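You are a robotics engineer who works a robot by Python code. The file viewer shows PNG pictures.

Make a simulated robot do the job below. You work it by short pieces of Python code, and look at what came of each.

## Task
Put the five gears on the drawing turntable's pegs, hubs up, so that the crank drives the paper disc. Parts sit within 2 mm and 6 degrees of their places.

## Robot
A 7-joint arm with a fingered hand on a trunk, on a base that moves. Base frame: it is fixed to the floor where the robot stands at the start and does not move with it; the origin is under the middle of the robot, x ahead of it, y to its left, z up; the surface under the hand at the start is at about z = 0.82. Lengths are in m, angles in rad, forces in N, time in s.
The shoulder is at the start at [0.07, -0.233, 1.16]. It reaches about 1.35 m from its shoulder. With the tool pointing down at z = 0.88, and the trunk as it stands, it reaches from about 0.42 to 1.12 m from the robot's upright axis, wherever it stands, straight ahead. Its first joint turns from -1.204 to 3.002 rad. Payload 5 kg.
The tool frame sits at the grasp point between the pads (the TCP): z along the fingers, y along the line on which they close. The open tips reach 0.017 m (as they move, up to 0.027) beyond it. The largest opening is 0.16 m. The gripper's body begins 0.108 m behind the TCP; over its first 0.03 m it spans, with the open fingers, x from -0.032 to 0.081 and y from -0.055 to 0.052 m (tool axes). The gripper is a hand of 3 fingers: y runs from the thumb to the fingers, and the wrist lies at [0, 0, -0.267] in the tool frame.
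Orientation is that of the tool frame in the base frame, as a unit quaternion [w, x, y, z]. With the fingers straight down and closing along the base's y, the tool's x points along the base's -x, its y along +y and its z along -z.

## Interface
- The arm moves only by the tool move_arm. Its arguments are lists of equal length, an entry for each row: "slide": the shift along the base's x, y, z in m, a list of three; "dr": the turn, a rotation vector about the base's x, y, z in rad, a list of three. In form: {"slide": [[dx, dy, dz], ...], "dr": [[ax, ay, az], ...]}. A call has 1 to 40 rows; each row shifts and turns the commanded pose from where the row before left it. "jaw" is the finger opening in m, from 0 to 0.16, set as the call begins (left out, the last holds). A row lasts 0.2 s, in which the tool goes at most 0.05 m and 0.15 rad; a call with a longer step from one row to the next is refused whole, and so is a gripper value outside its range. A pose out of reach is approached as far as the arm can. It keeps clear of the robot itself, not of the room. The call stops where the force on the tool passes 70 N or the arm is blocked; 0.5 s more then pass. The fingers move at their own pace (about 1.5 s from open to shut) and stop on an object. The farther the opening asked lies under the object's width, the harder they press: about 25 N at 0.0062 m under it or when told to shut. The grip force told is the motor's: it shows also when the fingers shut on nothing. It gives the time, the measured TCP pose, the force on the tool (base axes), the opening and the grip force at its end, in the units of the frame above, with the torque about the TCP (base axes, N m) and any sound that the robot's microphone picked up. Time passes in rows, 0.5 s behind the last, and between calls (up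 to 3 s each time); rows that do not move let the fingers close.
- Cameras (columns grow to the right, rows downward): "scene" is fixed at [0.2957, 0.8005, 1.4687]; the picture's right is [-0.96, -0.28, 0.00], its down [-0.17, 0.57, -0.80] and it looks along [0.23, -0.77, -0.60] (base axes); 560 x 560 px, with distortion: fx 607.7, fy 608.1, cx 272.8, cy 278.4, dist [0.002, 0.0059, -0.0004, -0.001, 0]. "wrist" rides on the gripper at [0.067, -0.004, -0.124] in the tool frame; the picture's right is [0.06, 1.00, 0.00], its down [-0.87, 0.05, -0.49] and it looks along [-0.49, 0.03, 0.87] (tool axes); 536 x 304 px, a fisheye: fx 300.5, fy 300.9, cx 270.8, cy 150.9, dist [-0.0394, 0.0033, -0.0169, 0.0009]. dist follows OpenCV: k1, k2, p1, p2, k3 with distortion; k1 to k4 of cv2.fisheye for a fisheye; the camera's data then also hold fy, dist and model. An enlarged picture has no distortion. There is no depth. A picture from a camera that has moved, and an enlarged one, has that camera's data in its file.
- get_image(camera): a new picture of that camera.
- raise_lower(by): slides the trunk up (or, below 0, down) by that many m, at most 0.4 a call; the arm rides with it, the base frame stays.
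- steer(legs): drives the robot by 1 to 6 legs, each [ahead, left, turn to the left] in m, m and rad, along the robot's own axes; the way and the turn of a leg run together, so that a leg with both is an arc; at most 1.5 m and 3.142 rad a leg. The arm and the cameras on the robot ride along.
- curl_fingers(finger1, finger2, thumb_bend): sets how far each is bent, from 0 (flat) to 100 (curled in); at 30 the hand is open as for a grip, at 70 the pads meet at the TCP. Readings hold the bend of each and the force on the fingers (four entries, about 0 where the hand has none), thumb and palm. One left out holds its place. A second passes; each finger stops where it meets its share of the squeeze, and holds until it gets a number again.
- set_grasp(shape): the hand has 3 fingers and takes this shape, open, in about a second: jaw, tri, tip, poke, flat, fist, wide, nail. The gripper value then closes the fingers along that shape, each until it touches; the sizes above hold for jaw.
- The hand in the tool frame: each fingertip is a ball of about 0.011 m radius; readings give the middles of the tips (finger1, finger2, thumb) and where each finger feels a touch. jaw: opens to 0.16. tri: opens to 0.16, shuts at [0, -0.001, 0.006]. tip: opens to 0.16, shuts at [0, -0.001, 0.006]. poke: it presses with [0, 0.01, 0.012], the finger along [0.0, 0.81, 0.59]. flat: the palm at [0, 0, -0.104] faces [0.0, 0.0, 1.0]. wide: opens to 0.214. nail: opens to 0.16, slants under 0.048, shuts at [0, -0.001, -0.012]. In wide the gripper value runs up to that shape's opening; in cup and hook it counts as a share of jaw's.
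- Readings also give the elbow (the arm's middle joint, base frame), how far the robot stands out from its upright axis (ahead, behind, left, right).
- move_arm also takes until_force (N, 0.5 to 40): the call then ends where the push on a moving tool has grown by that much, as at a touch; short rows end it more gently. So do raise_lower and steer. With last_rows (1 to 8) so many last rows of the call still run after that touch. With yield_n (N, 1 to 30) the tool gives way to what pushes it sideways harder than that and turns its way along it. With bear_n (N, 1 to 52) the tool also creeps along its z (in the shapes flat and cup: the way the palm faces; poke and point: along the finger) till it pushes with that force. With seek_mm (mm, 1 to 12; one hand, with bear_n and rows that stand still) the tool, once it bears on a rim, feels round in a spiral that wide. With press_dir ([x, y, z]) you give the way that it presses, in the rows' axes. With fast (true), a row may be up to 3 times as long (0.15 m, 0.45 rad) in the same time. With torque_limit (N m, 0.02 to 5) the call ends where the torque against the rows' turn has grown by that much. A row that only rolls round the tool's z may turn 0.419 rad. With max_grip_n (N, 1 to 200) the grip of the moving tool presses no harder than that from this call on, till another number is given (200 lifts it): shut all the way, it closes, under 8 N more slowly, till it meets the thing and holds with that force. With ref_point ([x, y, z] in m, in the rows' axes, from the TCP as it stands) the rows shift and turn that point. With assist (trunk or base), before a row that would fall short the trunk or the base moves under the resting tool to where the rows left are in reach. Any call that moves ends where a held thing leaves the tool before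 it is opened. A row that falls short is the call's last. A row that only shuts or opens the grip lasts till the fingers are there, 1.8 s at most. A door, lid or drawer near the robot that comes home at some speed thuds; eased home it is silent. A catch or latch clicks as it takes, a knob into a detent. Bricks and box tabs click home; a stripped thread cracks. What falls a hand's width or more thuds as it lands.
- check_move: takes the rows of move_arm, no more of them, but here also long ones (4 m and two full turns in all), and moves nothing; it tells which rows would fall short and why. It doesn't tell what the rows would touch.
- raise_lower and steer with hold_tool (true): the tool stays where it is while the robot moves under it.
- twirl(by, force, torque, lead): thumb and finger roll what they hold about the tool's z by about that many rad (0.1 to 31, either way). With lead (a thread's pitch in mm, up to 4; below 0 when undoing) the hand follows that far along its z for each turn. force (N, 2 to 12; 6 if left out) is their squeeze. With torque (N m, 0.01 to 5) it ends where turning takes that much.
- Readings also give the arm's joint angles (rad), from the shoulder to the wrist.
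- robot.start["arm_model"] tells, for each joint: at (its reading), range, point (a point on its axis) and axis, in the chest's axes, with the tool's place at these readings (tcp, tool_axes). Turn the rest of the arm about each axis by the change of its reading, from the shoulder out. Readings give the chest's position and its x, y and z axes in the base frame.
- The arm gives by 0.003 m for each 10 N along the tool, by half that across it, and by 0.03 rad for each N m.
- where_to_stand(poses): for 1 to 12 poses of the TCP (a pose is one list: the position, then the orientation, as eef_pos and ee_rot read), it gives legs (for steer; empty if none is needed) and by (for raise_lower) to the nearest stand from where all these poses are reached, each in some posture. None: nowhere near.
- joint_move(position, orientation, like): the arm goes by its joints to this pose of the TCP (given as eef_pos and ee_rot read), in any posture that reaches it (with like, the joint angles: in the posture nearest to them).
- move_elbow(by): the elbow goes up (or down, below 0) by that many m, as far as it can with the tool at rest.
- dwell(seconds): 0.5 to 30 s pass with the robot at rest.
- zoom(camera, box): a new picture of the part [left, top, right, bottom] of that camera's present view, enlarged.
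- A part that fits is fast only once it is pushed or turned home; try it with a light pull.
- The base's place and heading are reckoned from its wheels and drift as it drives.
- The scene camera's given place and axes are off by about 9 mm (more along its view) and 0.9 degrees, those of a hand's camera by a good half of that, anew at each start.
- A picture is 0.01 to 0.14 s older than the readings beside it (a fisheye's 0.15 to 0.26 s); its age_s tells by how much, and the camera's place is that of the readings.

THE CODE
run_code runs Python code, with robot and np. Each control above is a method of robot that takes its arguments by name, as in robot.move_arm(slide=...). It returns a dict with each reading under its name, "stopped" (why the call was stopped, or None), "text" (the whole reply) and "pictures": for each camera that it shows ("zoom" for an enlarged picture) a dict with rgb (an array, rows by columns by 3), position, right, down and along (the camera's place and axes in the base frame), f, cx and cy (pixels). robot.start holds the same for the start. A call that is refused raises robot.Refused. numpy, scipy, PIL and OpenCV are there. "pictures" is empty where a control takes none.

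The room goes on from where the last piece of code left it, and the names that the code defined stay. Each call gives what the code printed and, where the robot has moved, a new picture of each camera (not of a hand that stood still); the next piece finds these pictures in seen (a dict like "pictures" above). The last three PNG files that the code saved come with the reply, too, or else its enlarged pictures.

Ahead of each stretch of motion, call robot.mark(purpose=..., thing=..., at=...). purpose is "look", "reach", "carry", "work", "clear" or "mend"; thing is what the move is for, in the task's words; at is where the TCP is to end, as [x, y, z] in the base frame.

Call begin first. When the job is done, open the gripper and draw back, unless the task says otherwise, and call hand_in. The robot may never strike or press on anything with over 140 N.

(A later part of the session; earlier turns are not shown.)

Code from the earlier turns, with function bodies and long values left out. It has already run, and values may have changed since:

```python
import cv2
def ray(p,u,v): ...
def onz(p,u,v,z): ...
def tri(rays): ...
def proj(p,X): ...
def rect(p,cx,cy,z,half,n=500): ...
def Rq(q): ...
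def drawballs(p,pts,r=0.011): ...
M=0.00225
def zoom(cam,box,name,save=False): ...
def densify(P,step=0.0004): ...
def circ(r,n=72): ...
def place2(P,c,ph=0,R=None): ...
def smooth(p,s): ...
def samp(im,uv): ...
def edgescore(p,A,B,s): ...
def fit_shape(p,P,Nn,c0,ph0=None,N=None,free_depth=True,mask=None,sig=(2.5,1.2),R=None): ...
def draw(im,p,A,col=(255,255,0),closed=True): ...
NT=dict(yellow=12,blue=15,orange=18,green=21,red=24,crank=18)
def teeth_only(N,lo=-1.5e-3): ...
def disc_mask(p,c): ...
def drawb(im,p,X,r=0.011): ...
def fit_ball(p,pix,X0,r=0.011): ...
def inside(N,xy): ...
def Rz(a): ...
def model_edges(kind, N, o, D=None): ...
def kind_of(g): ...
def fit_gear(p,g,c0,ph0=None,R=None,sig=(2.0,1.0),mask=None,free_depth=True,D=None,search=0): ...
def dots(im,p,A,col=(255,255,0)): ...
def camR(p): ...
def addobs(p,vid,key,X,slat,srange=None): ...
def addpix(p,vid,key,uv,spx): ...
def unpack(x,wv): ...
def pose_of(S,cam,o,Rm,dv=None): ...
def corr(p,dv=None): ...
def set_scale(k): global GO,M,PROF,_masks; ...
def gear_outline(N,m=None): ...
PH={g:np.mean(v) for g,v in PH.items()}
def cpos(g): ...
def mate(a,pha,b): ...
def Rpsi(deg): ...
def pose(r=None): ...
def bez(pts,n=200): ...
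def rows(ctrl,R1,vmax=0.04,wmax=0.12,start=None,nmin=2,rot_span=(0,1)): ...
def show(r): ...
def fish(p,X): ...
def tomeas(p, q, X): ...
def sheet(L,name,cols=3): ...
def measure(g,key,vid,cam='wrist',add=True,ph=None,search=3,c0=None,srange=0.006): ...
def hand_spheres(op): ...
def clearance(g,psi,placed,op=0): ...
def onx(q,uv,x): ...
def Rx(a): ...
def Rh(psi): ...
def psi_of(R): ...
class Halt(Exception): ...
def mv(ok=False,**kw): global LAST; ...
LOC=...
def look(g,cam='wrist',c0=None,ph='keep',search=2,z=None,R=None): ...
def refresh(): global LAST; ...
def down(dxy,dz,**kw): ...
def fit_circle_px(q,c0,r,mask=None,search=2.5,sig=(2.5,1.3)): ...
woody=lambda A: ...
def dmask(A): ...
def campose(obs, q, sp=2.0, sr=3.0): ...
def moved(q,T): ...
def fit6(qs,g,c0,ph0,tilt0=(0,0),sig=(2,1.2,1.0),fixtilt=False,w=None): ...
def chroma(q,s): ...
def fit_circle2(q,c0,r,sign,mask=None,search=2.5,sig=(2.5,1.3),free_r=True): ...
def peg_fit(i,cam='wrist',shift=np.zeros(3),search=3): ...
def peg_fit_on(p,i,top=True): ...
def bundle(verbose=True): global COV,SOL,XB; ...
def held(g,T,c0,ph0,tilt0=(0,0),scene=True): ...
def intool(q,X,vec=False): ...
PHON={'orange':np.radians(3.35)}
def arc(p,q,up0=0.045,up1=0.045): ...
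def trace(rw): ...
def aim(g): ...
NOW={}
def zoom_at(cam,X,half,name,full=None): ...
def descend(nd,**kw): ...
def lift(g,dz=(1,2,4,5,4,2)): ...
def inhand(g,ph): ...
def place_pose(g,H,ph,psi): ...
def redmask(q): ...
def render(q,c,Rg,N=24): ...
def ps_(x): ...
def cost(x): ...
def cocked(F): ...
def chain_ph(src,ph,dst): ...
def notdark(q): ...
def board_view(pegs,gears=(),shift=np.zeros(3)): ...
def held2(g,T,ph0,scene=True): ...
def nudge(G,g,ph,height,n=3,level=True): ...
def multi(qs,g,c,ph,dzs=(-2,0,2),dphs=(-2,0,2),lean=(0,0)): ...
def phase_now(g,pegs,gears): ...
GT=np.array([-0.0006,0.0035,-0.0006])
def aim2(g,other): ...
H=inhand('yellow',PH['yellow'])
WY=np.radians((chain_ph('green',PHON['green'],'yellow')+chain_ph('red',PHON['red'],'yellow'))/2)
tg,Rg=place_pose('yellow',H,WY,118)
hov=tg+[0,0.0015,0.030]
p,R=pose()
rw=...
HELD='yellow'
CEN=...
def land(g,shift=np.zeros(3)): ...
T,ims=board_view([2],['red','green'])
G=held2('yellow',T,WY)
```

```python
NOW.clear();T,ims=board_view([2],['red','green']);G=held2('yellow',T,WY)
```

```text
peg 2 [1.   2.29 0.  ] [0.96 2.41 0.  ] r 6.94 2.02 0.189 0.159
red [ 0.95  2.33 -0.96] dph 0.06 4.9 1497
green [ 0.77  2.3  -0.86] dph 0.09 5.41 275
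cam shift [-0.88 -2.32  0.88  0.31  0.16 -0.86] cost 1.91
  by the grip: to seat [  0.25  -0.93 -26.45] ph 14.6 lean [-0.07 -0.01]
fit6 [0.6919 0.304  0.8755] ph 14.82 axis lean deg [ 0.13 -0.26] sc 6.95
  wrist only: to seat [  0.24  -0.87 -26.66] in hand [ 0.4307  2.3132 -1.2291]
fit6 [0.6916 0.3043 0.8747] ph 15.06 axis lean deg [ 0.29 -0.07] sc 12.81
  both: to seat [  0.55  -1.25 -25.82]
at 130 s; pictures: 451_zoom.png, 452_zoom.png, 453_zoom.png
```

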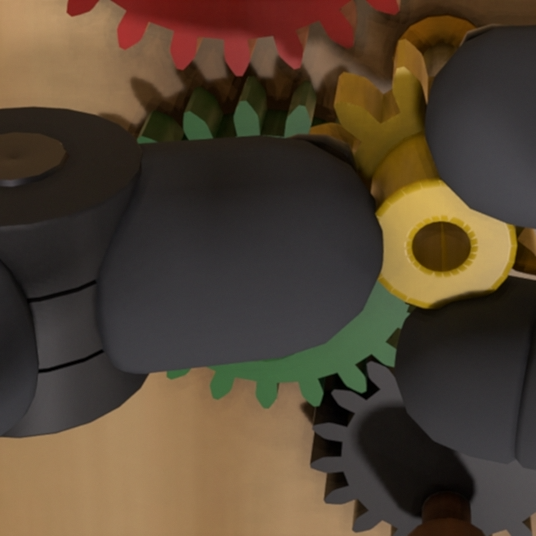

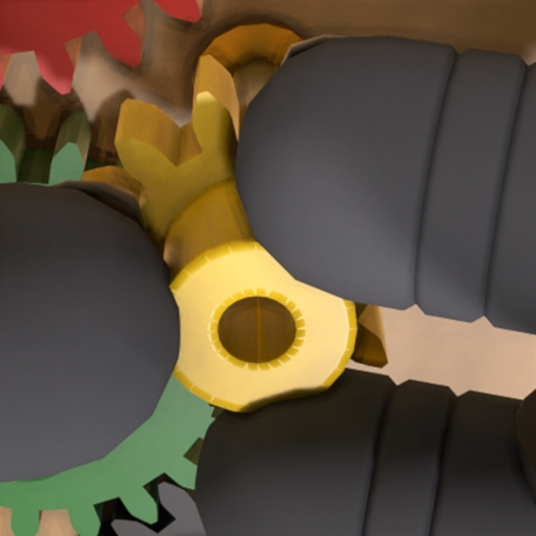

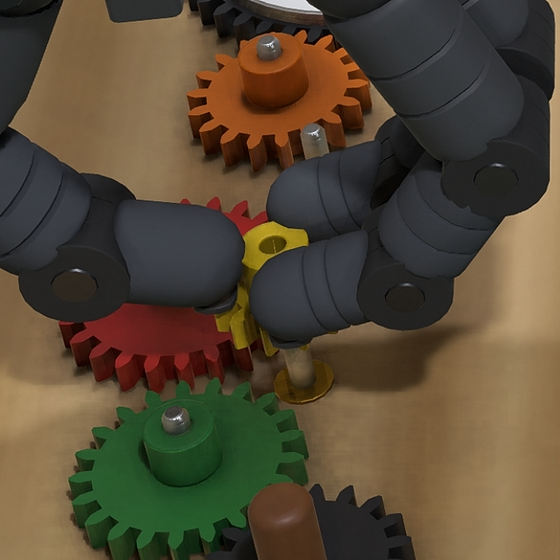

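```python
dz=np.array([0.4,1,1.2,1.2,1.6,2.2,2.6,2.4,1.8,1.1])*1e-3;print(dz.sum())
sl=[[0,0,-z] for z in dz];sl[0][:2]=[0.0003,-0.0007]
r=mv(ok=True,slide=sl,dr=[[0,0,0]]*len(sl),until_force=3)
T,ims=board_view([],['red','green']);G=held2('yellow',T,WY);sheet(G['ims'],'a.png',3)
```

```text
0.0155
t 132.5 stopped None pos [0.6962 0.3078 0.8583] psi 115.48 tilt [-0.32 -0.07] F [-0.6, 1.6, 0.2] T [0.0, 0.0, 0.01] w 0.002 grip 4.8
   tips [[0.0146, 0.0112, -0.0121], [-0.0154, 0.0088, -0.0119], [-0.0004, -0.0133, -0.0135]] ff [3.6, 3.1, 0.1, 0.1, 4.2, 0.0] q [2.073, -0.237, -2.108, 1.48, -0.946, 0.541, -0.258]
   touch [[0.0075, 0.0055, -0.0118], [-0.0074, 0.0081, -0.0097], [0.0027, -0.004, -0.0136]]
red [1.22 1.67 0.37] dph 0.07 4.79 1456
green [1.12 1.32 0.71] dph -0.03 4.77 456
cam shift [-1.17 -1.55 -0.41 -0.05  0.11 -2.11] cost 1.0
  by the grip: to seat [ -1.05  -0.11 -11.37] ph 14.53 lean [-0.07  0.  ]
fit6 [0.6922 0.3031 0.8603] ph 15.44 axis lean deg [-0.09  1.26] sc 6.64
  wrist only: to seat [ -0.1    0.04 -11.48] in hand [ 0.0937  3.217  -1.1325]
fit6 [0.6922 0.3031 0.8602] ph 15.23 axis lean deg [-0.29  1.12] sc 12.54
  both: to seat [ -0.09  -0.05 -11.35]
at 133 s; pictures: scene, wrist, a.png
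```

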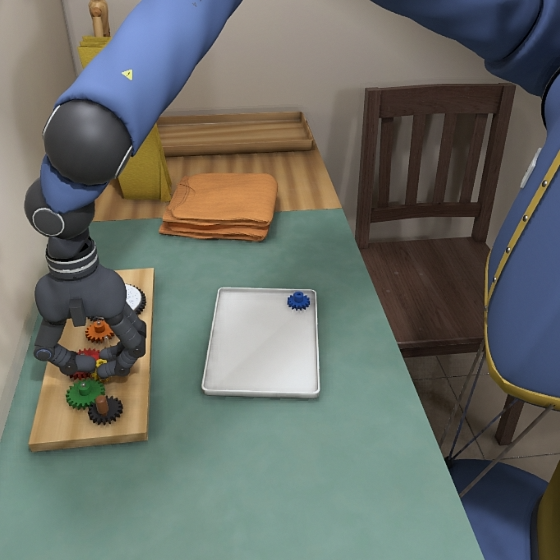

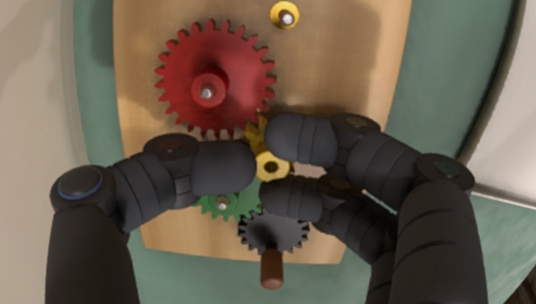

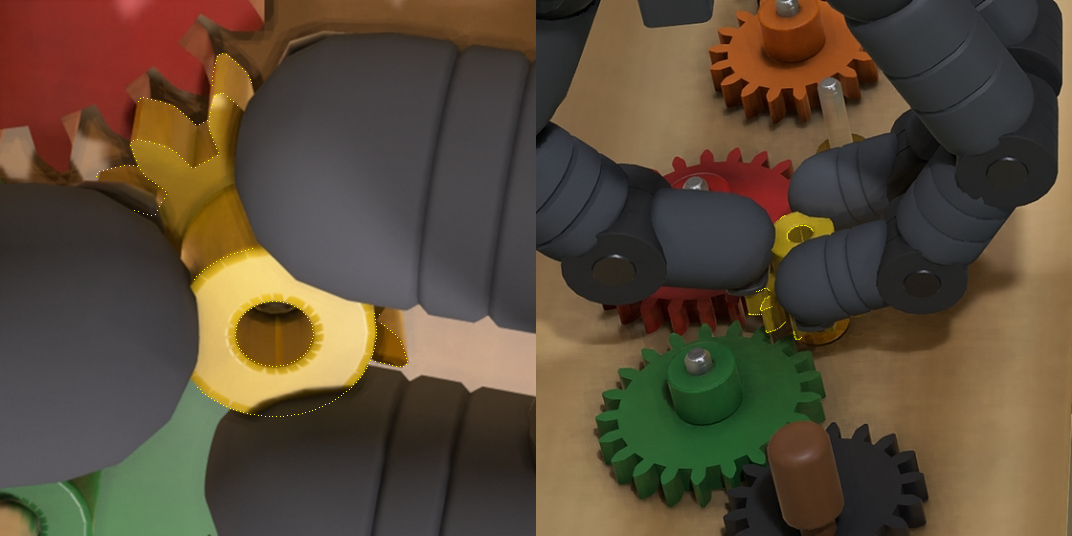

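```python
p,R=pose()
dz=np.array([0.8,1.2,1.0,0.9,0.9,1.2,1.5,1.4,1.0,0.6])*1e-3;print(dz.sum())
sl=[[0,0,-z] for z in dz];sl[0][:2]=[-0.0003,0.0001]
dr=[[0,0,0] for z in dz];dr[0]=[0,0,np.radians(-0.5)]
r=mv(ok=True,slide=sl,dr=dr,ref_point=(R@H['gh']).tolist(),until_force=3)
T,ims=board_view([],['red','green']);G=held2('yellow',T,WY);sheet(G['ims'],'a.png',3)
```

```text
0.010499999999999999
t 134.5 stopped stopped in row 8: the force on the tool changed by as much as was asked; the commanded pose now lies on the row's line, as far along as the tool got pos [0.6962 0.3075 0.8518] psi 114.91 tilt [-0.22 -0.13] F [2.0, 2.5, 0.6] T [-0.06, 0.03, -0.01] w 0.0018 grip 5.0
   tips [[0.0146, 0.0105, -0.0123], [-0.0154, 0.0088, -0.0119], [0.0009, -0.0143, -0.014]] ff [3.2, 2.6, 0.0, 0.0, 6.0, 0.0] q [2.065, -0.239, -2.11, 1.482, -0.948, 0.532, -0.248]
   touch [[0.008, 0.0058, -0.0118], [-0.0067, 0.0077, -0.0122], [0.0019, -0.0033, -0.0136]]
red [ 2.26  2.81 -1.11] dph 0.04 4.67 1364
green [ 2.02  2.99 -1.34] dph -0.12 5.13 496
cam shift [-2.2  -2.64  0.93 -0.06 -0.08 -2.26] cost 3.03
  by the grip: to seat [-0.28  0.16 -4.75] ph 13.96 lean [-0.08  0.06]
fit6 [0.692  0.3033 0.8537] ph 13.8 axis lean deg [-1.01  0.28] sc 6.57
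  wrist only: to seat [ 0.14 -0.18 -4.85] in hand [-0.112   2.5316 -1.1236]
fit6 [0.692  0.3032 0.8539] ph 13.88 axis lean deg [-0.97  0.27] sc 12.14
  both: to seat [ 0.1  -0.07 -5.03]
at 135 s; pictures: scene, wrist, a.png
```

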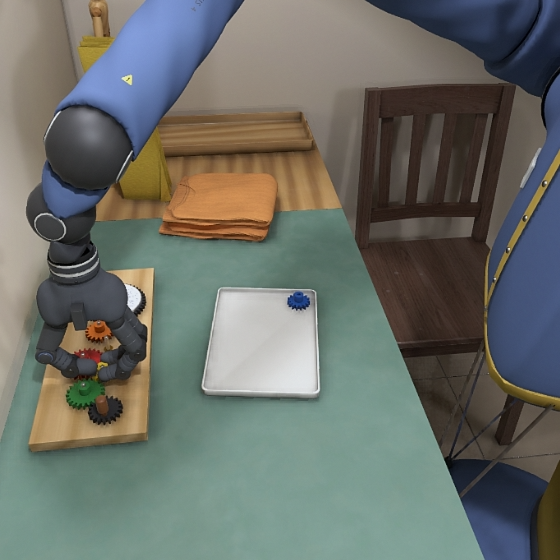

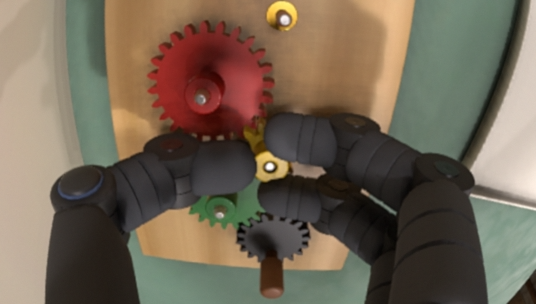

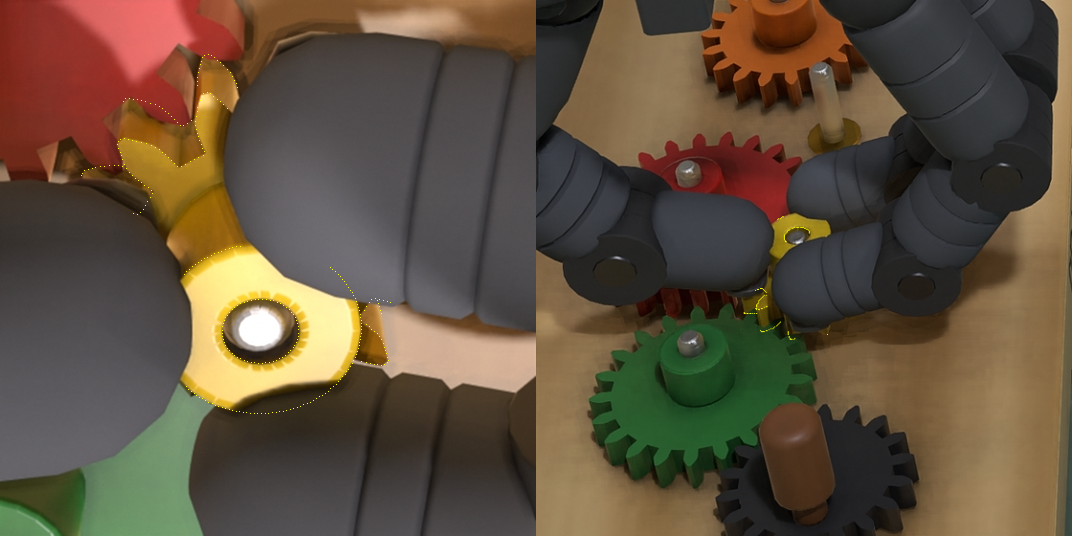

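```python
dz=np.array([0.6,1.1,1.1,0.8,0.5])*1e-3
sl=[[0,0,-z] for z in dz];sl[0][:2]=[0.0004,0.0005]
r=mv(ok=True,slide=sl,dr=[[0,0,0]]*len(sl),until_force=4)
T,ims=board_view([],['red','green']);G=held2('yellow',T,WY);sheet(G['ims'],'a.png',3)
```

```text
t 135.9 stopped None pos [0.6968 0.3068 0.8492] psi 114.91 tilt [-0.16 -0.03] F [0.3, -2.0, 1.1] T [0.04, 0.0, -0.01] w 0.0018 grip 3.5
   tips [[0.0148, 0.0112, -0.0121], [-0.0154, 0.0088, -0.0119], [0.0009, -0.0143, -0.014]] ff [4.8, 1.9, 0.0, 0.0, 3.4, 0.0] q [2.059, -0.241, -2.112, 1.478, -0.946, 0.529, -0.25]
   touch [[0.0083, 0.0059, -0.0121], [-0.0073, 0.0064, -0.0113], [0.0025, -0.0038, -0.0141]]
red [ 1.24  1.88 -0.43] dph -0.02 4.48 1332
green [ 1.04  1.9  -0.47] dph -0.36 5.16 524
cam shift [-1.19 -1.75  0.31 -0.04 -0.05 -2.04] cost 1.13
  by the grip: to seat [-0.75 -0.55 -1.31] ph 13.95 lean [-0.04  0.01]
fit6 [0.6912 0.3048 0.8474] ph 16.76 axis lean deg [ 2.41 -0.91] sc 4.72
  wrist only: to seat [ 0.95 -1.75  1.45] in hand [-1.4261  3.3233  1.7434]
fit6 [0.6915 0.3042 0.8488] ph 16.77 axis lean deg [ 2.31 -1.35] sc 7.59
  both: to seat [ 0.61 -1.06  0.08]
at 136 s; pictures: scene, wrist, a.png
```

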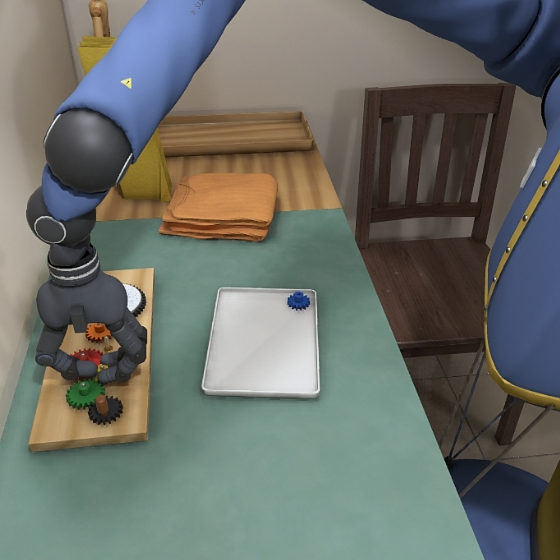

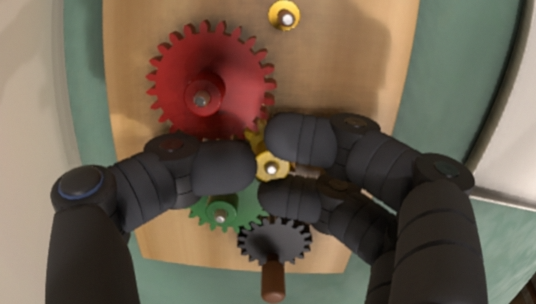

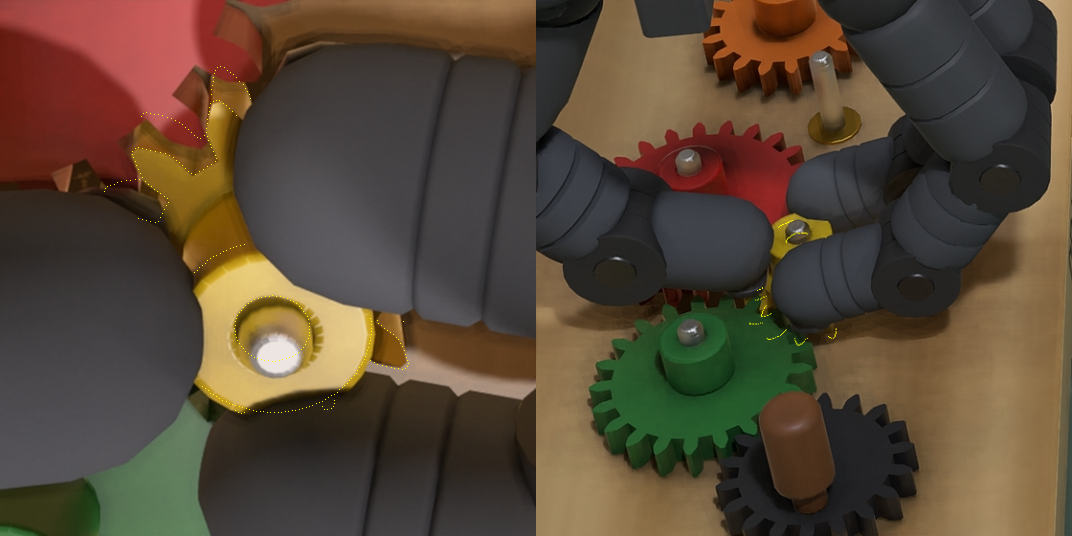

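```python
p,R=pose();robot.mark(purpose='clear',thing='yellow gear',at=(p+[0,0,0.05]).tolist())
r=mv(slide=[[0,0,0],[0,0,0.0005],[0,0,0.0007]],dr=[[0,0,0]]*3,jaw=0.015)
HELD=None;PHON['yellow']=WY;a=phase_now('yellow',[],['red','green'])
```

```text
t 137.5 stopped None pos [0.696  0.3078 0.8496] psi 114.91 tilt [-0.16 -0.03] F [-0.5, -0.3, -1.2] T [-0.04, -0.02, -0.01] w 0.0152 grip 0.0
   tips [[0.0152, 0.0177, -0.0119], [-0.0143, 0.0188, -0.011], [-0.0008, -0.0204, -0.0142]] ff [0.0, 0.1, 0.0, 0.0, 0.1, 0.1] q [2.059, -0.241, -2.112, 1.478, -0.946, 0.529, -0.25]
red [2.08 1.69 1.03] dph 0.31 5.0 1404
green [1.78 1.85 0.93] dph -0.38 5.66 782
cam shift [-1.97 -1.6  -1.12 -0.49 -0.15 -2.65] cost 2.19
fit6 [0.6919 0.3034 0.849 ] ph 12.13 axis lean deg [0.02 0.42] sc 6.23
[-0.2003  0.3216  0.133 ] tool [0.7356 3.3748 0.1353]
at 138 s; pictures: scene, wrist, a.png
```

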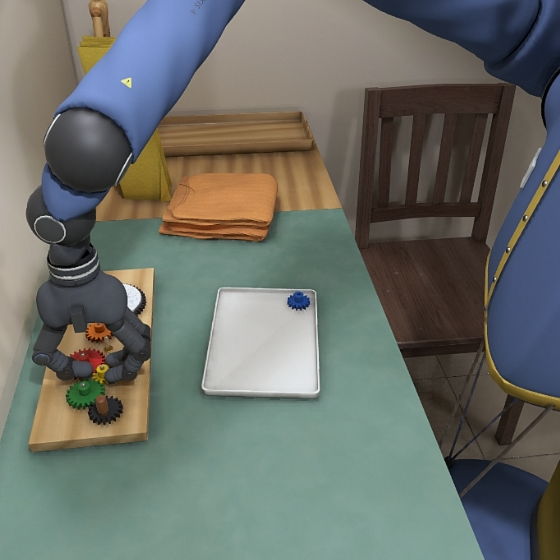

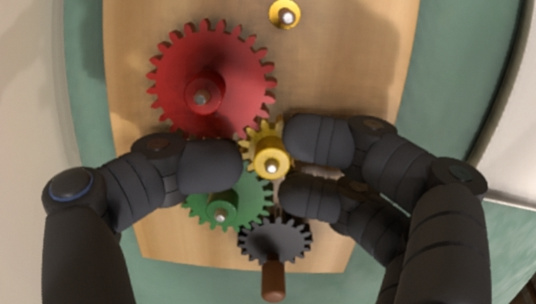

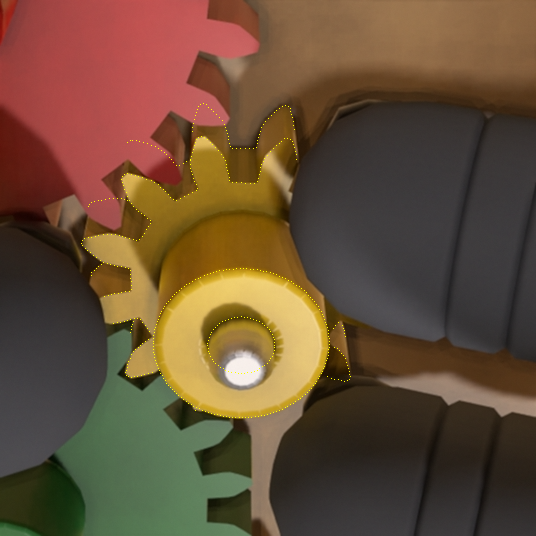

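```python
Rg=Rpsi(99);tg=LOC['blue']+[0.0005,0.002,0]-Rg@GT;hov=tg+[0,0,0.017]
rw=rows(arc(pose()[0],hov,0.065,0.05),Rg,vmax=0.03,rot_span=(0.15,0.9));trace(rw)
print(robot.check_move(**rw)['text'])
robot.mark(purpose='reach',thing='blue gear',at=tg.tolist())
r=mv(**rw)
RA=aim('blue');ims=[RA['im']]
for g in('yellow','green','red','orange'):
    LOC[g]=cpos(g);PH[g]=PHON[g];rr=look(g,'scene');PHON[g]=rr['ph'];CEN[g]=rr['cz'];ims.append(rr['im'])
print('blue from orange',chain_ph('orange',PHON['orange'],'blue'),'from red',chain_ph('red',PHON['red'],'blue'))
sheet(ims[:2],'a.png',2)
```

```text
[[0.     0.0007 0.0057 0.0193 0.0392 0.0626 0.0884 0.1159 0.1445 0.1736 0.2028 0.2313 0.2588 0.2846 0.308  0.3276 0.3406 0.345  0.3456 0.3456]
 [0.3456 0.3449 0.34   0.3263 0.3065 0.2831 0.2572 0.2297 0.2011 0.172  0.1429 0.1143 0.0868 0.061  0.0377 0.0181 0.0051 0.0006 0.     0.    ]
 [0.8545 0.865  0.879  0.8913 0.8996 0.9053 0.9092 0.9117 0.9132 0.9136 0.913  0.9115 0.9087 0.9046 0.8986 0.8897 0.8768 0.8626 0.8521 0.8472]]
every row is in reach
fingertips at the last pose, as now bent (base frame): [[0.462, 0.023, 0.858], [0.456, 0.052, 0.857], [0.497, 0.044, 0.86]]
t 142.6 stopped None pos [0.4788 0.0402 0.8462] psi 99.24 tilt [ 0.09 -0.07] F [-1.0, 0.2, 0.2] T [-0.03, 0.01, -0.02] w 0.0152 grip 0.1
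   tips [[0.0152, 0.0177, -0.0119], [-0.0143, 0.0188, -0.011], [-0.0008, -0.0204, -0.0142]] ff [0.0, 0.0, 0.0, 0.0, 0.0, 0.0] q [2.122, 0.197, -2.025, 2.332, -0.974, 0.176, 0.332]
blue wrist free [0.4739 0.0422 0.8304] on z [0.4739 0.042  0.8308] d [1.49 3.17 0.  ] ph 21.83 sc 5.89 425
tool [-3.0221  3.8356 15.813 ] needed [ -0.6953   2.3154 -16.4171]
yellow scene free [0.6917 0.3036 0.8492] on z [0.6919 0.3033 0.8489] d [-0.2   0.25  0.  ] ph 12.22 sc 7.82 716
green scene free [0.7006 0.3395 0.8482] on z [0.7002 0.34   0.8489] d [-0.01 -0.08  0.  ] ph 10.75 sc 6.1 1215
red scene free [0.7321 0.2873 0.8471] on z [0.7309 0.2887 0.8489] d [0.14 0.09 0.  ] ph 14.66 sc 6.31 1439
orange scene free [0.7442 0.219  0.8482] on z [0.7438 0.2196 0.8489] d [ 0.15 -0.1   0.  ] ph 1.98 sc 7.1 999
blue from orange 7.898901411542582 from red 6.599914341355556
at 143 s; pictures: scene, wrist, a.png
```

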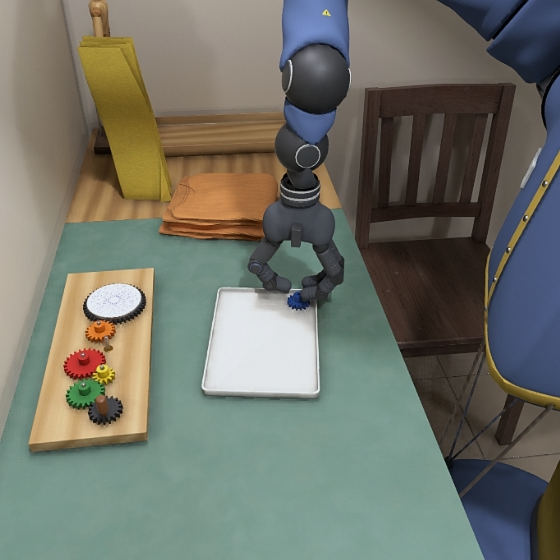

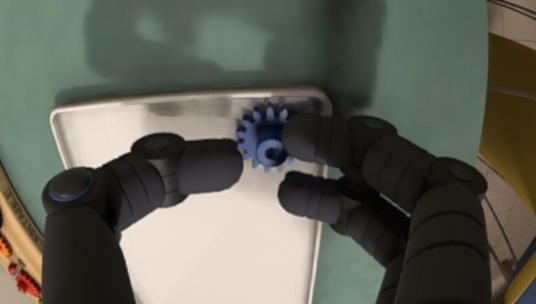

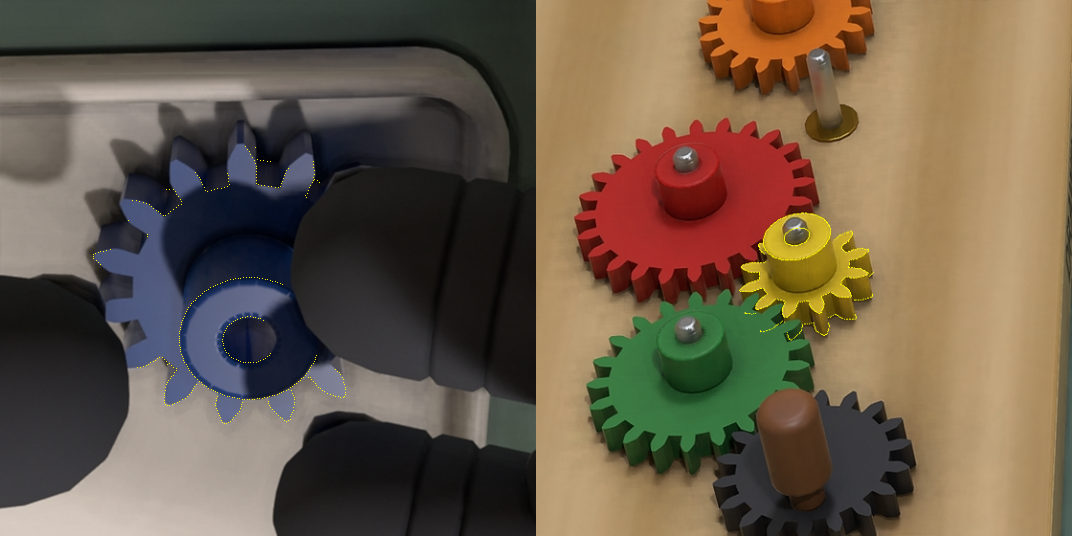

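```python
nd=RA['nd'];LOC['blue']=RA['cz'];w=np.array([0.8,2.2,3.6,3.4,2.4,1.2]);r=down(nd[:2]+[0.0011,-0.0009],w/w.sum()*(-nd[2]-0.003))
RA=aim('blue');sheet([RA['im'],zoom_at('scene',LOC['blue']+[0,0,0.01],0.05,'tmp')['rgb']],'a.png')
```

```text
t 144.0 stopped None pos [0.4779 0.0412 0.832 ] psi 99.33 tilt [ 0.09 -0.07] F [0.7, -0.1, -0.2] T [0.01, 0.02, -0.04] w 0.0152 grip 0.0
   tips [[0.0152, 0.0177, -0.0119], [-0.0143, 0.0188, -0.011], [-0.0008, -0.0204, -0.0142]] ff [0.1, 0.0, 0.1, 0.0, 0.0, 0.1] q [2.101, 0.188, -2.033, 2.328, -0.974, 0.152, 0.332]
blue wrist free [0.4736 0.0422 0.8295] on z [0.4737 0.0415 0.8308] d [-0.2  -0.56  0.  ] ph 21.83 sc 6.16 355
tool [-1.1337  4.5471  2.9826] needed [-1.1144  0.3522 -3.5848]
at 144 s; pictures: scene, wrist, a.png
```

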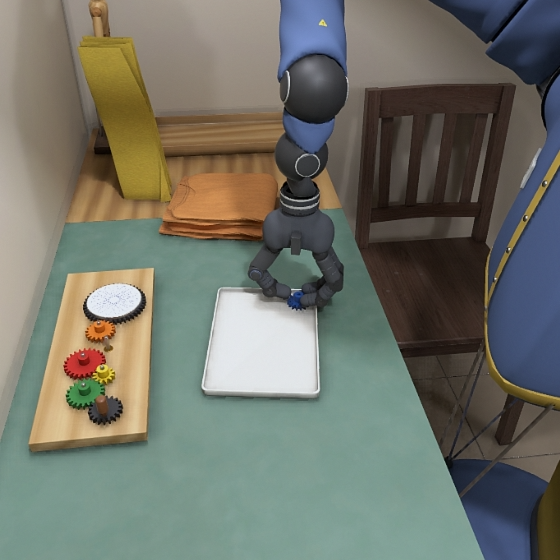

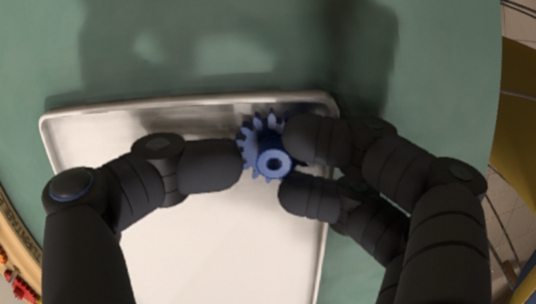

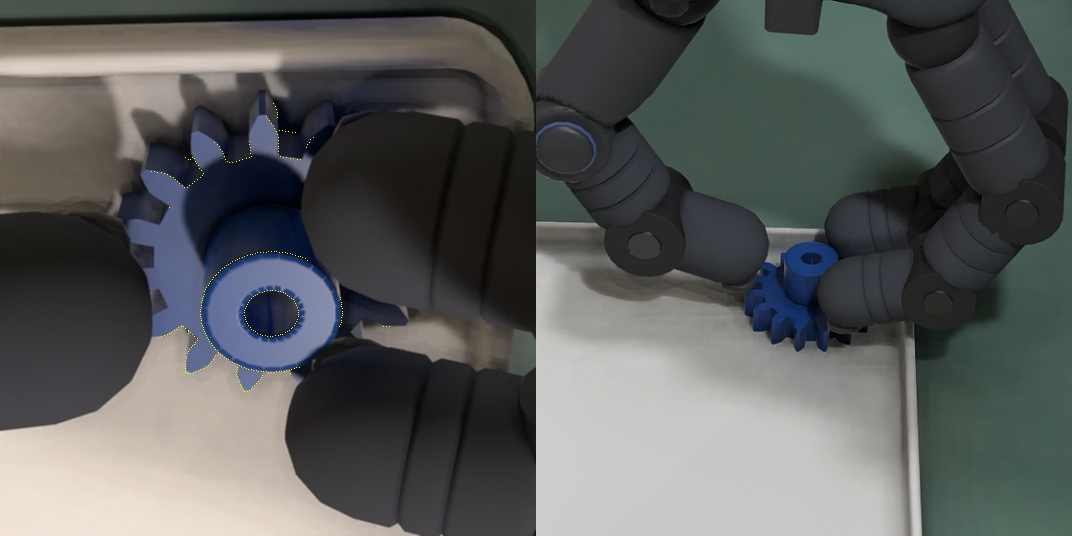

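```python
nd=RA['nd'];w=np.array([0.8,1.2,1,0.6,0.4]);r=down(nd[:2]*0.7,w/w.sum()*(-nd[2]),jaw=0.0115,until_force=2)
RA=aim('blue');sheet([RA['im'],zoom_at('scene',LOC['blue']+[0,0,0.01],0.05,'tmp')['rgb']],'a.png')
```

```text
t 145.7 stopped stopped in row 5: the force on the tool changed by as much as was asked; the commanded pose now lies on the row's line, as far along as the tool got pos [0.4764 0.0434 0.8303] psi 99.33 tilt [ 0.09 -0.07] F [1.1, -0.2, 2.9] T [-0.04, 0.03, 0.01] w 0.011 grip 0.1
   tips [[0.0149, 0.0163, -0.0115], [-0.0146, 0.0159, -0.012], [-0.0007, -0.018, -0.0126]] ff [1.5, 1.0, 0.0, 0.0, 0.3, 0.1] q [2.096, 0.185, -2.035, 2.327, -0.974, 0.147, 0.333]
   touch [[0.0149, 0.0156, -0.0012], [-0.0109, 0.0092, -0.0023], [0.0032, -0.0087, -0.0019]]
blue wrist free [0.4731 0.042  0.8314] on z [0.4731 0.0423 0.8308] d [-0.89  0.29  0.  ] ph 21.77 sc 5.91 302
tool [ 0.2236  3.3984 -0.5524] needed [ 0.2339 -0.7962 -0.0462]
at 146 s; pictures: scene, wrist, a.png
```

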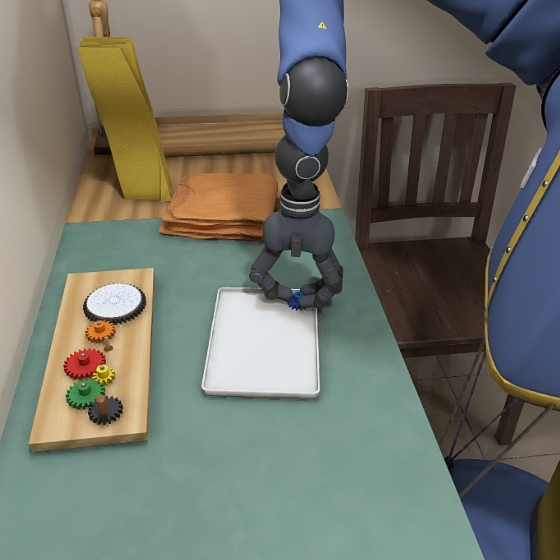

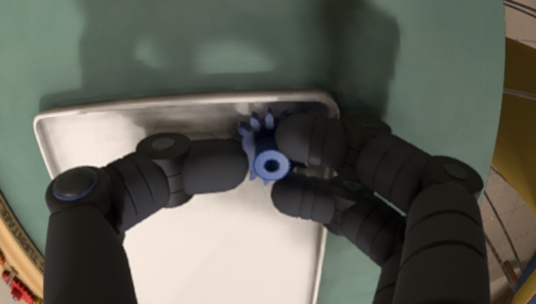

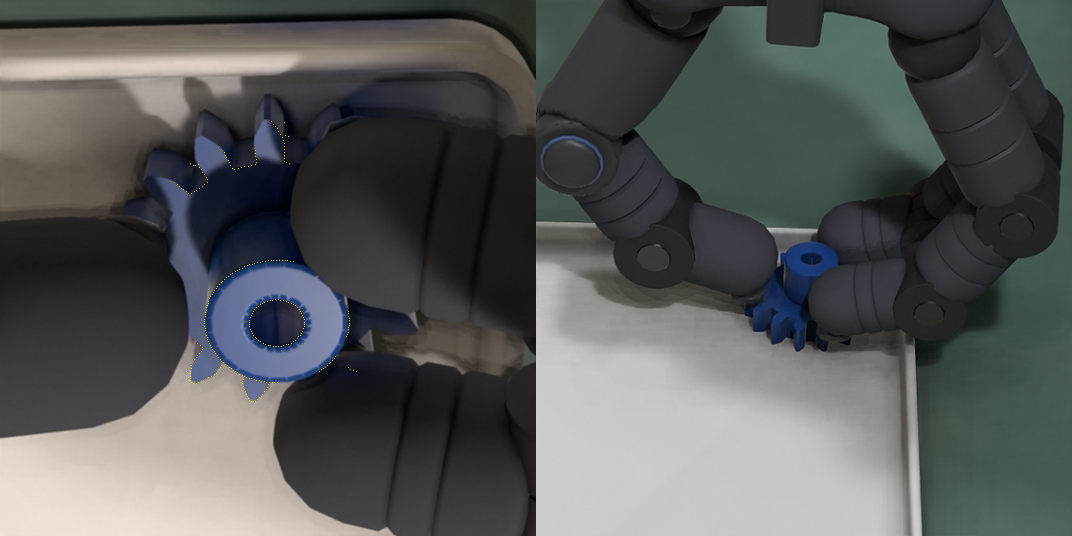

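```python
r=mv(ok=True,slide=[[0.0001,-0.0005,0.0006]]+[[0,0,0]]*6,dr=[[0,0,0]]*7,jaw=0.003,max_grip_n=5)
RA=aim('blue');sheet([RA['im']],'a.png')
```

```text
t 147.2 stopped None pos [0.4772 0.0416 0.8304] psi 99.24 tilt [ 0.09 -0.07] F [0.8, 0.0, 0.4] T [0.03, 0.0, 0.02] w 0.0036 grip 3.4
   tips [[0.0162, 0.0116, -0.0117], [-0.0147, 0.0104, -0.0122], [0.0, -0.0131, -0.0145]] ff [2.2, 1.2, 0.0, 0.1, 2.4, 0.1] q [2.096, 0.187, -2.035, 2.33, -0.974, 0.147, 0.333]
   touch [[0.009, 0.0081, -0.0111], [-0.0081, 0.009, -0.0097], [0.0014, -0.0035, -0.013]]
blue wrist free [0.4739 0.0415 0.8306] on z [0.474  0.0414 0.8308] d [ 0.02 -0.66  0.  ] ph 23.38 sc 5.27 192
tool [-0.6703  2.6395  0.8771] needed [ 0.8403  0.2057 -1.476 ]
at 147 s; pictures: scene, wrist, a.png
```

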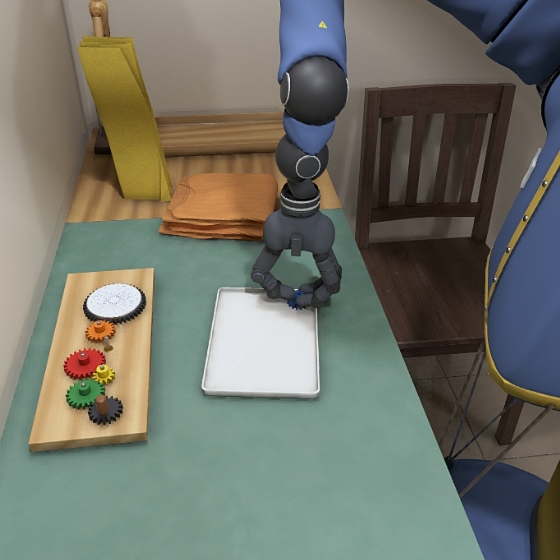

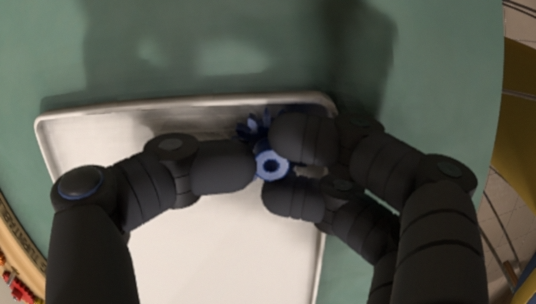

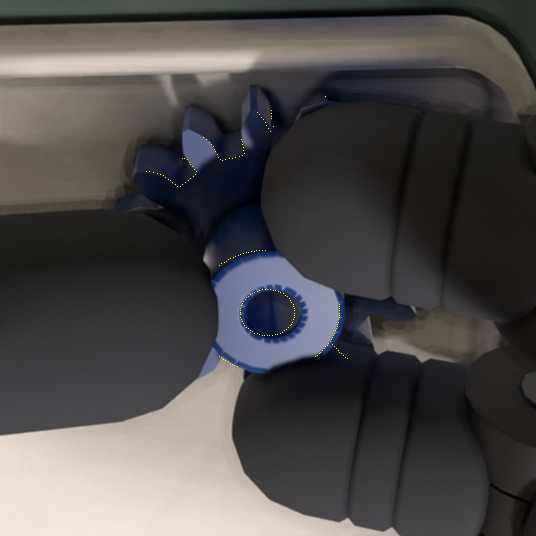

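```python
def notdark(q):
    im=smooth(q,1.5);mx=im.max(2);d=((mx<115)&(mx-im.min(2)<0.21*mx+1.5)&(im[...,1]<=np.maximum(im[...,0],im[...,2])+3)).astype(np.uint8)
    d=cv2.morphologyEx(d,cv2.MORPH_OPEN,np.ones((41,41),np.uint8));d=cv2.dilate(d,np.ones((17,17),np.uint8))
    def f(A):
        uv=np.round(proj(q,A)).astype(int);H_,W=d.shape;k=(uv[:,0]>3)&(uv[:,1]>3)&(uv[:,0]<W-4)&(uv[:,1]<H_-4)
        k[k]=d[uv[k,1],uv[k,0]]==0;return k
    return f
q=corr(zoom_at('wrist',LOC['blue'],0.027,'gw'));qs=corr(zoom_at('scene',LOC['blue'],0.03,'gs'))
a=multi([q],'blue',RA['c']+[0,0,0.001],np.radians(23),dzs=(-1,1),dphs=(-1.5,0,1.5));print(intool(q,a['c'])*1e3)
sheet(a['ims']+[qs['rgb']],'a.png')
```

```text
4.93 to seat [242.9  205.03  17.9 ] ph 24.91 lean [1.5 0.3]
4.93 to seat [242.89 205.04  17.87] ph 24.9 lean [1.4  0.12]
4.92 to seat [242.9  205.02  17.95] ph 24.88 lean [1.44 0.36]
[-0.3712  2.9328  0.501 ]
at 147 s; pictures: a.png
```

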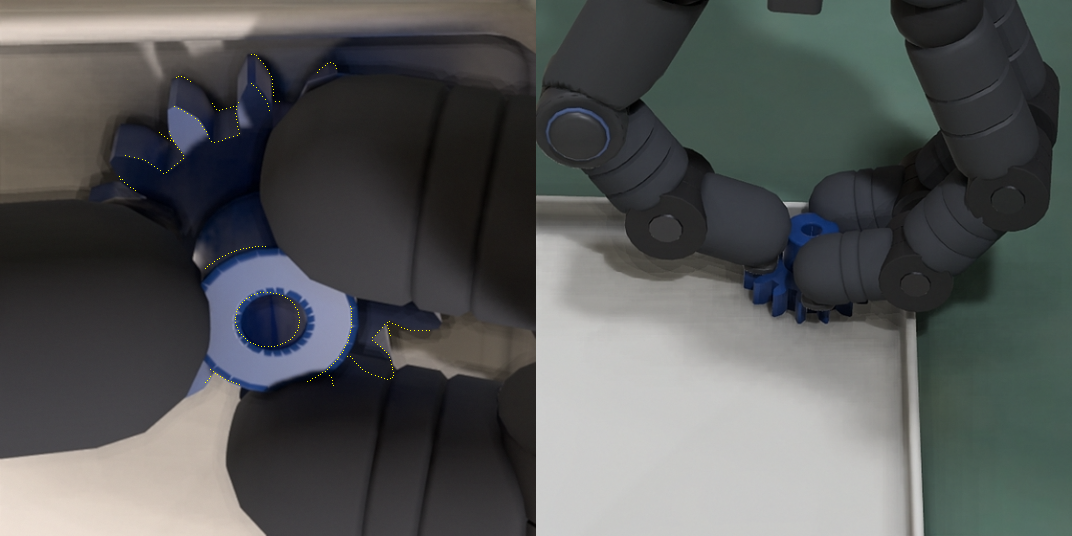

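```python
robot.mark(purpose='carry',thing='blue gear',at=cpos('blue').tolist())
PH['blue']=np.radians(24.0);dz=(0,0,0.6,1.4,3,4.5,4,2)
r=mv(ok=True,slide=[[0,0,z*1e-3] for z in dz],dr=[[0,0,0]]*len(dz),jaw=0.0,max_grip_n=5)
H=inhand('blue',PH['blue']);sheet(H['ims']+[zoom_at('scene',H['c'],0.03,'tmp')['rgb']],'a.png')
```

```text
t 149.1 stopped None pos [0.4754 0.042  0.8458] psi 99.33 tilt [ 0.09 -0.07] F [-0.7, 0.2, -0.2] T [0.0, 0.04, 0.01] w 0.0024 grip 3.7
   tips [[0.0162, 0.0116, -0.0117], [-0.0147, 0.0104, -0.0122], [-0.0003, -0.0135, -0.013]] ff [2.6, 0.8, 0.0, 0.0, 3.0, 0.0] q [2.117, 0.195, -2.016, 2.334, -0.981, 0.175, 0.335]
   touch [[0.0085, 0.0071, -0.0123], [-0.0069, 0.0079, -0.0117], [0.0021, -0.0036, -0.012]]
fit6 [0.4737 0.0415 0.8467] ph 25.8 axis lean deg [-0.05  0.59] sc 5.77
in hand [ 0.3509  3.2473 -0.2411] axis [-0.6  -0.23]
at 149 s; pictures: scene, wrist, a.png
```

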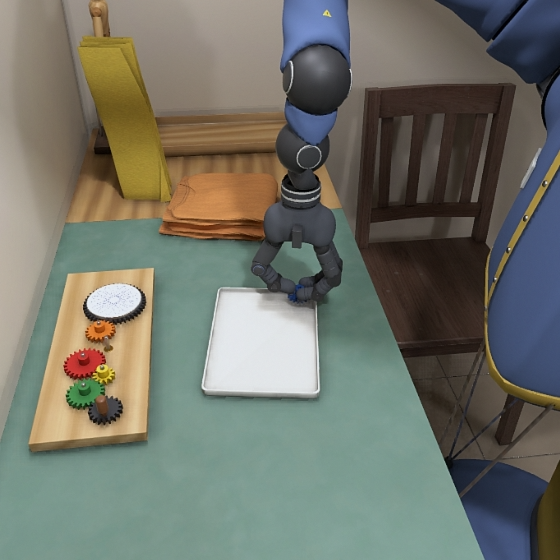

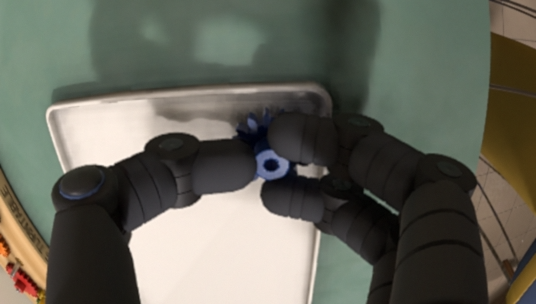

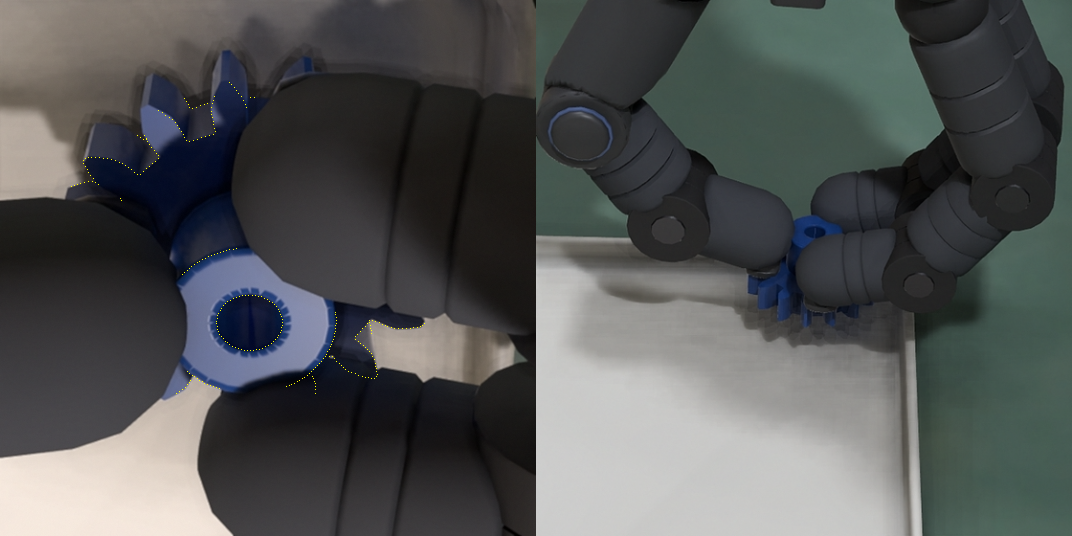

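```python
WB=np.radians(7.25)
tg,Rg=place_pose('blue',H,WB,106);hov=tg+[0.003,0.002,0.029]
p,R=pose()
rw=rows([p+[0,0,0.035],p+[0.02,0.02,0.055],hov+[-0.04,-0.035,0.025],hov+[0,0,0.018],hov],Rg,vmax=0.024,wmax=0.07,rot_span=(0.08,0.95));trace(rw)
print(robot.check_move(**rw)['text'])
r=mv(**rw)
HELD='blue';T,ims=board_view([],['orange','red']);G=held2('blue',T,WB);sheet(ims+G['ims'],'a.png',2)
```

```text
psi 104.73585584918871
[[0.0002 0.002  0.0089 0.0211 0.0369 0.0552 0.0754 0.097  0.1196 0.1428 0.1662 0.1894 0.2121 0.2339 0.2544 0.2732 0.2899 0.3041 0.3152 0.3216 0.3227]
 [0.3225 0.3206 0.3138 0.3016 0.2858 0.2675 0.2473 0.2257 0.2031 0.1799 0.1565 0.1332 0.1106 0.0888 0.0683 0.0495 0.0328 0.0186 0.0075 0.001  0.    ]
 [0.8496 0.8575 0.8667 0.8743 0.8801 0.8846 0.8881 0.8908 0.8929 0.8945 0.8955 0.8961 0.8962 0.8959 0.8951 0.8938 0.892  0.8895 0.8861 0.8812 0.8776]]
every row is in reach
fingertips at the last pose, as now bent (base frame): [[0.716, 0.231, 0.89], [0.709, 0.261, 0.89], [0.737, 0.252, 0.891]]
t 153.8 stopped None pos [0.7238 0.2499 0.8777] psi 104.38 tilt [0.17 0.59] F [-0.3, 0.3, -0.1] T [-0.01, -0.02, 0.03] w 0.0024 grip 3.5
   tips [[0.0162, 0.0116, -0.0117], [-0.0147, 0.0104, -0.0122], [-0.0003, -0.0135, -0.013]] ff [2.6, 0.9, 0.0, 0.0, 3.0, 0.0] q [2.075, -0.127, -2.091, 1.529, -0.99, 0.513, -0.14]
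   touch [[0.0087, 0.0073, -0.0117], [-0.0065, 0.008, -0.0126], [0.002, -0.0039, -0.0127]]
orange [1.71 1.94 0.1 ] dph 0.09 5.85 1195
red [ 1.61  1.83 -0.02] dph 0.07 5.26 408
cam shift [-1.65 -1.89 -0.03  0.12  0.27 -1.4 ] cost 1.51
  by the grip: to seat [ -3.34  -0.06 -29.84] ph 6.85 lean [-0.07  0.04]
fit6 [0.72   0.2461 0.879 ] ph 7.12 axis lean deg [-0.05 -0.21] sc 6.64
  wrist only: to seat [ -3.36   0.03 -30.14] in hand [ 0.4393  3.2513 -0.5329]
fit6 [0.7199 0.2462 0.8788] ph 7.2 axis lean deg [ 0.01 -0.06] sc 11.97
  both: to seat [ -3.31  -0.05 -29.96]
at 154 s; pictures: scene, wrist, a.png
```

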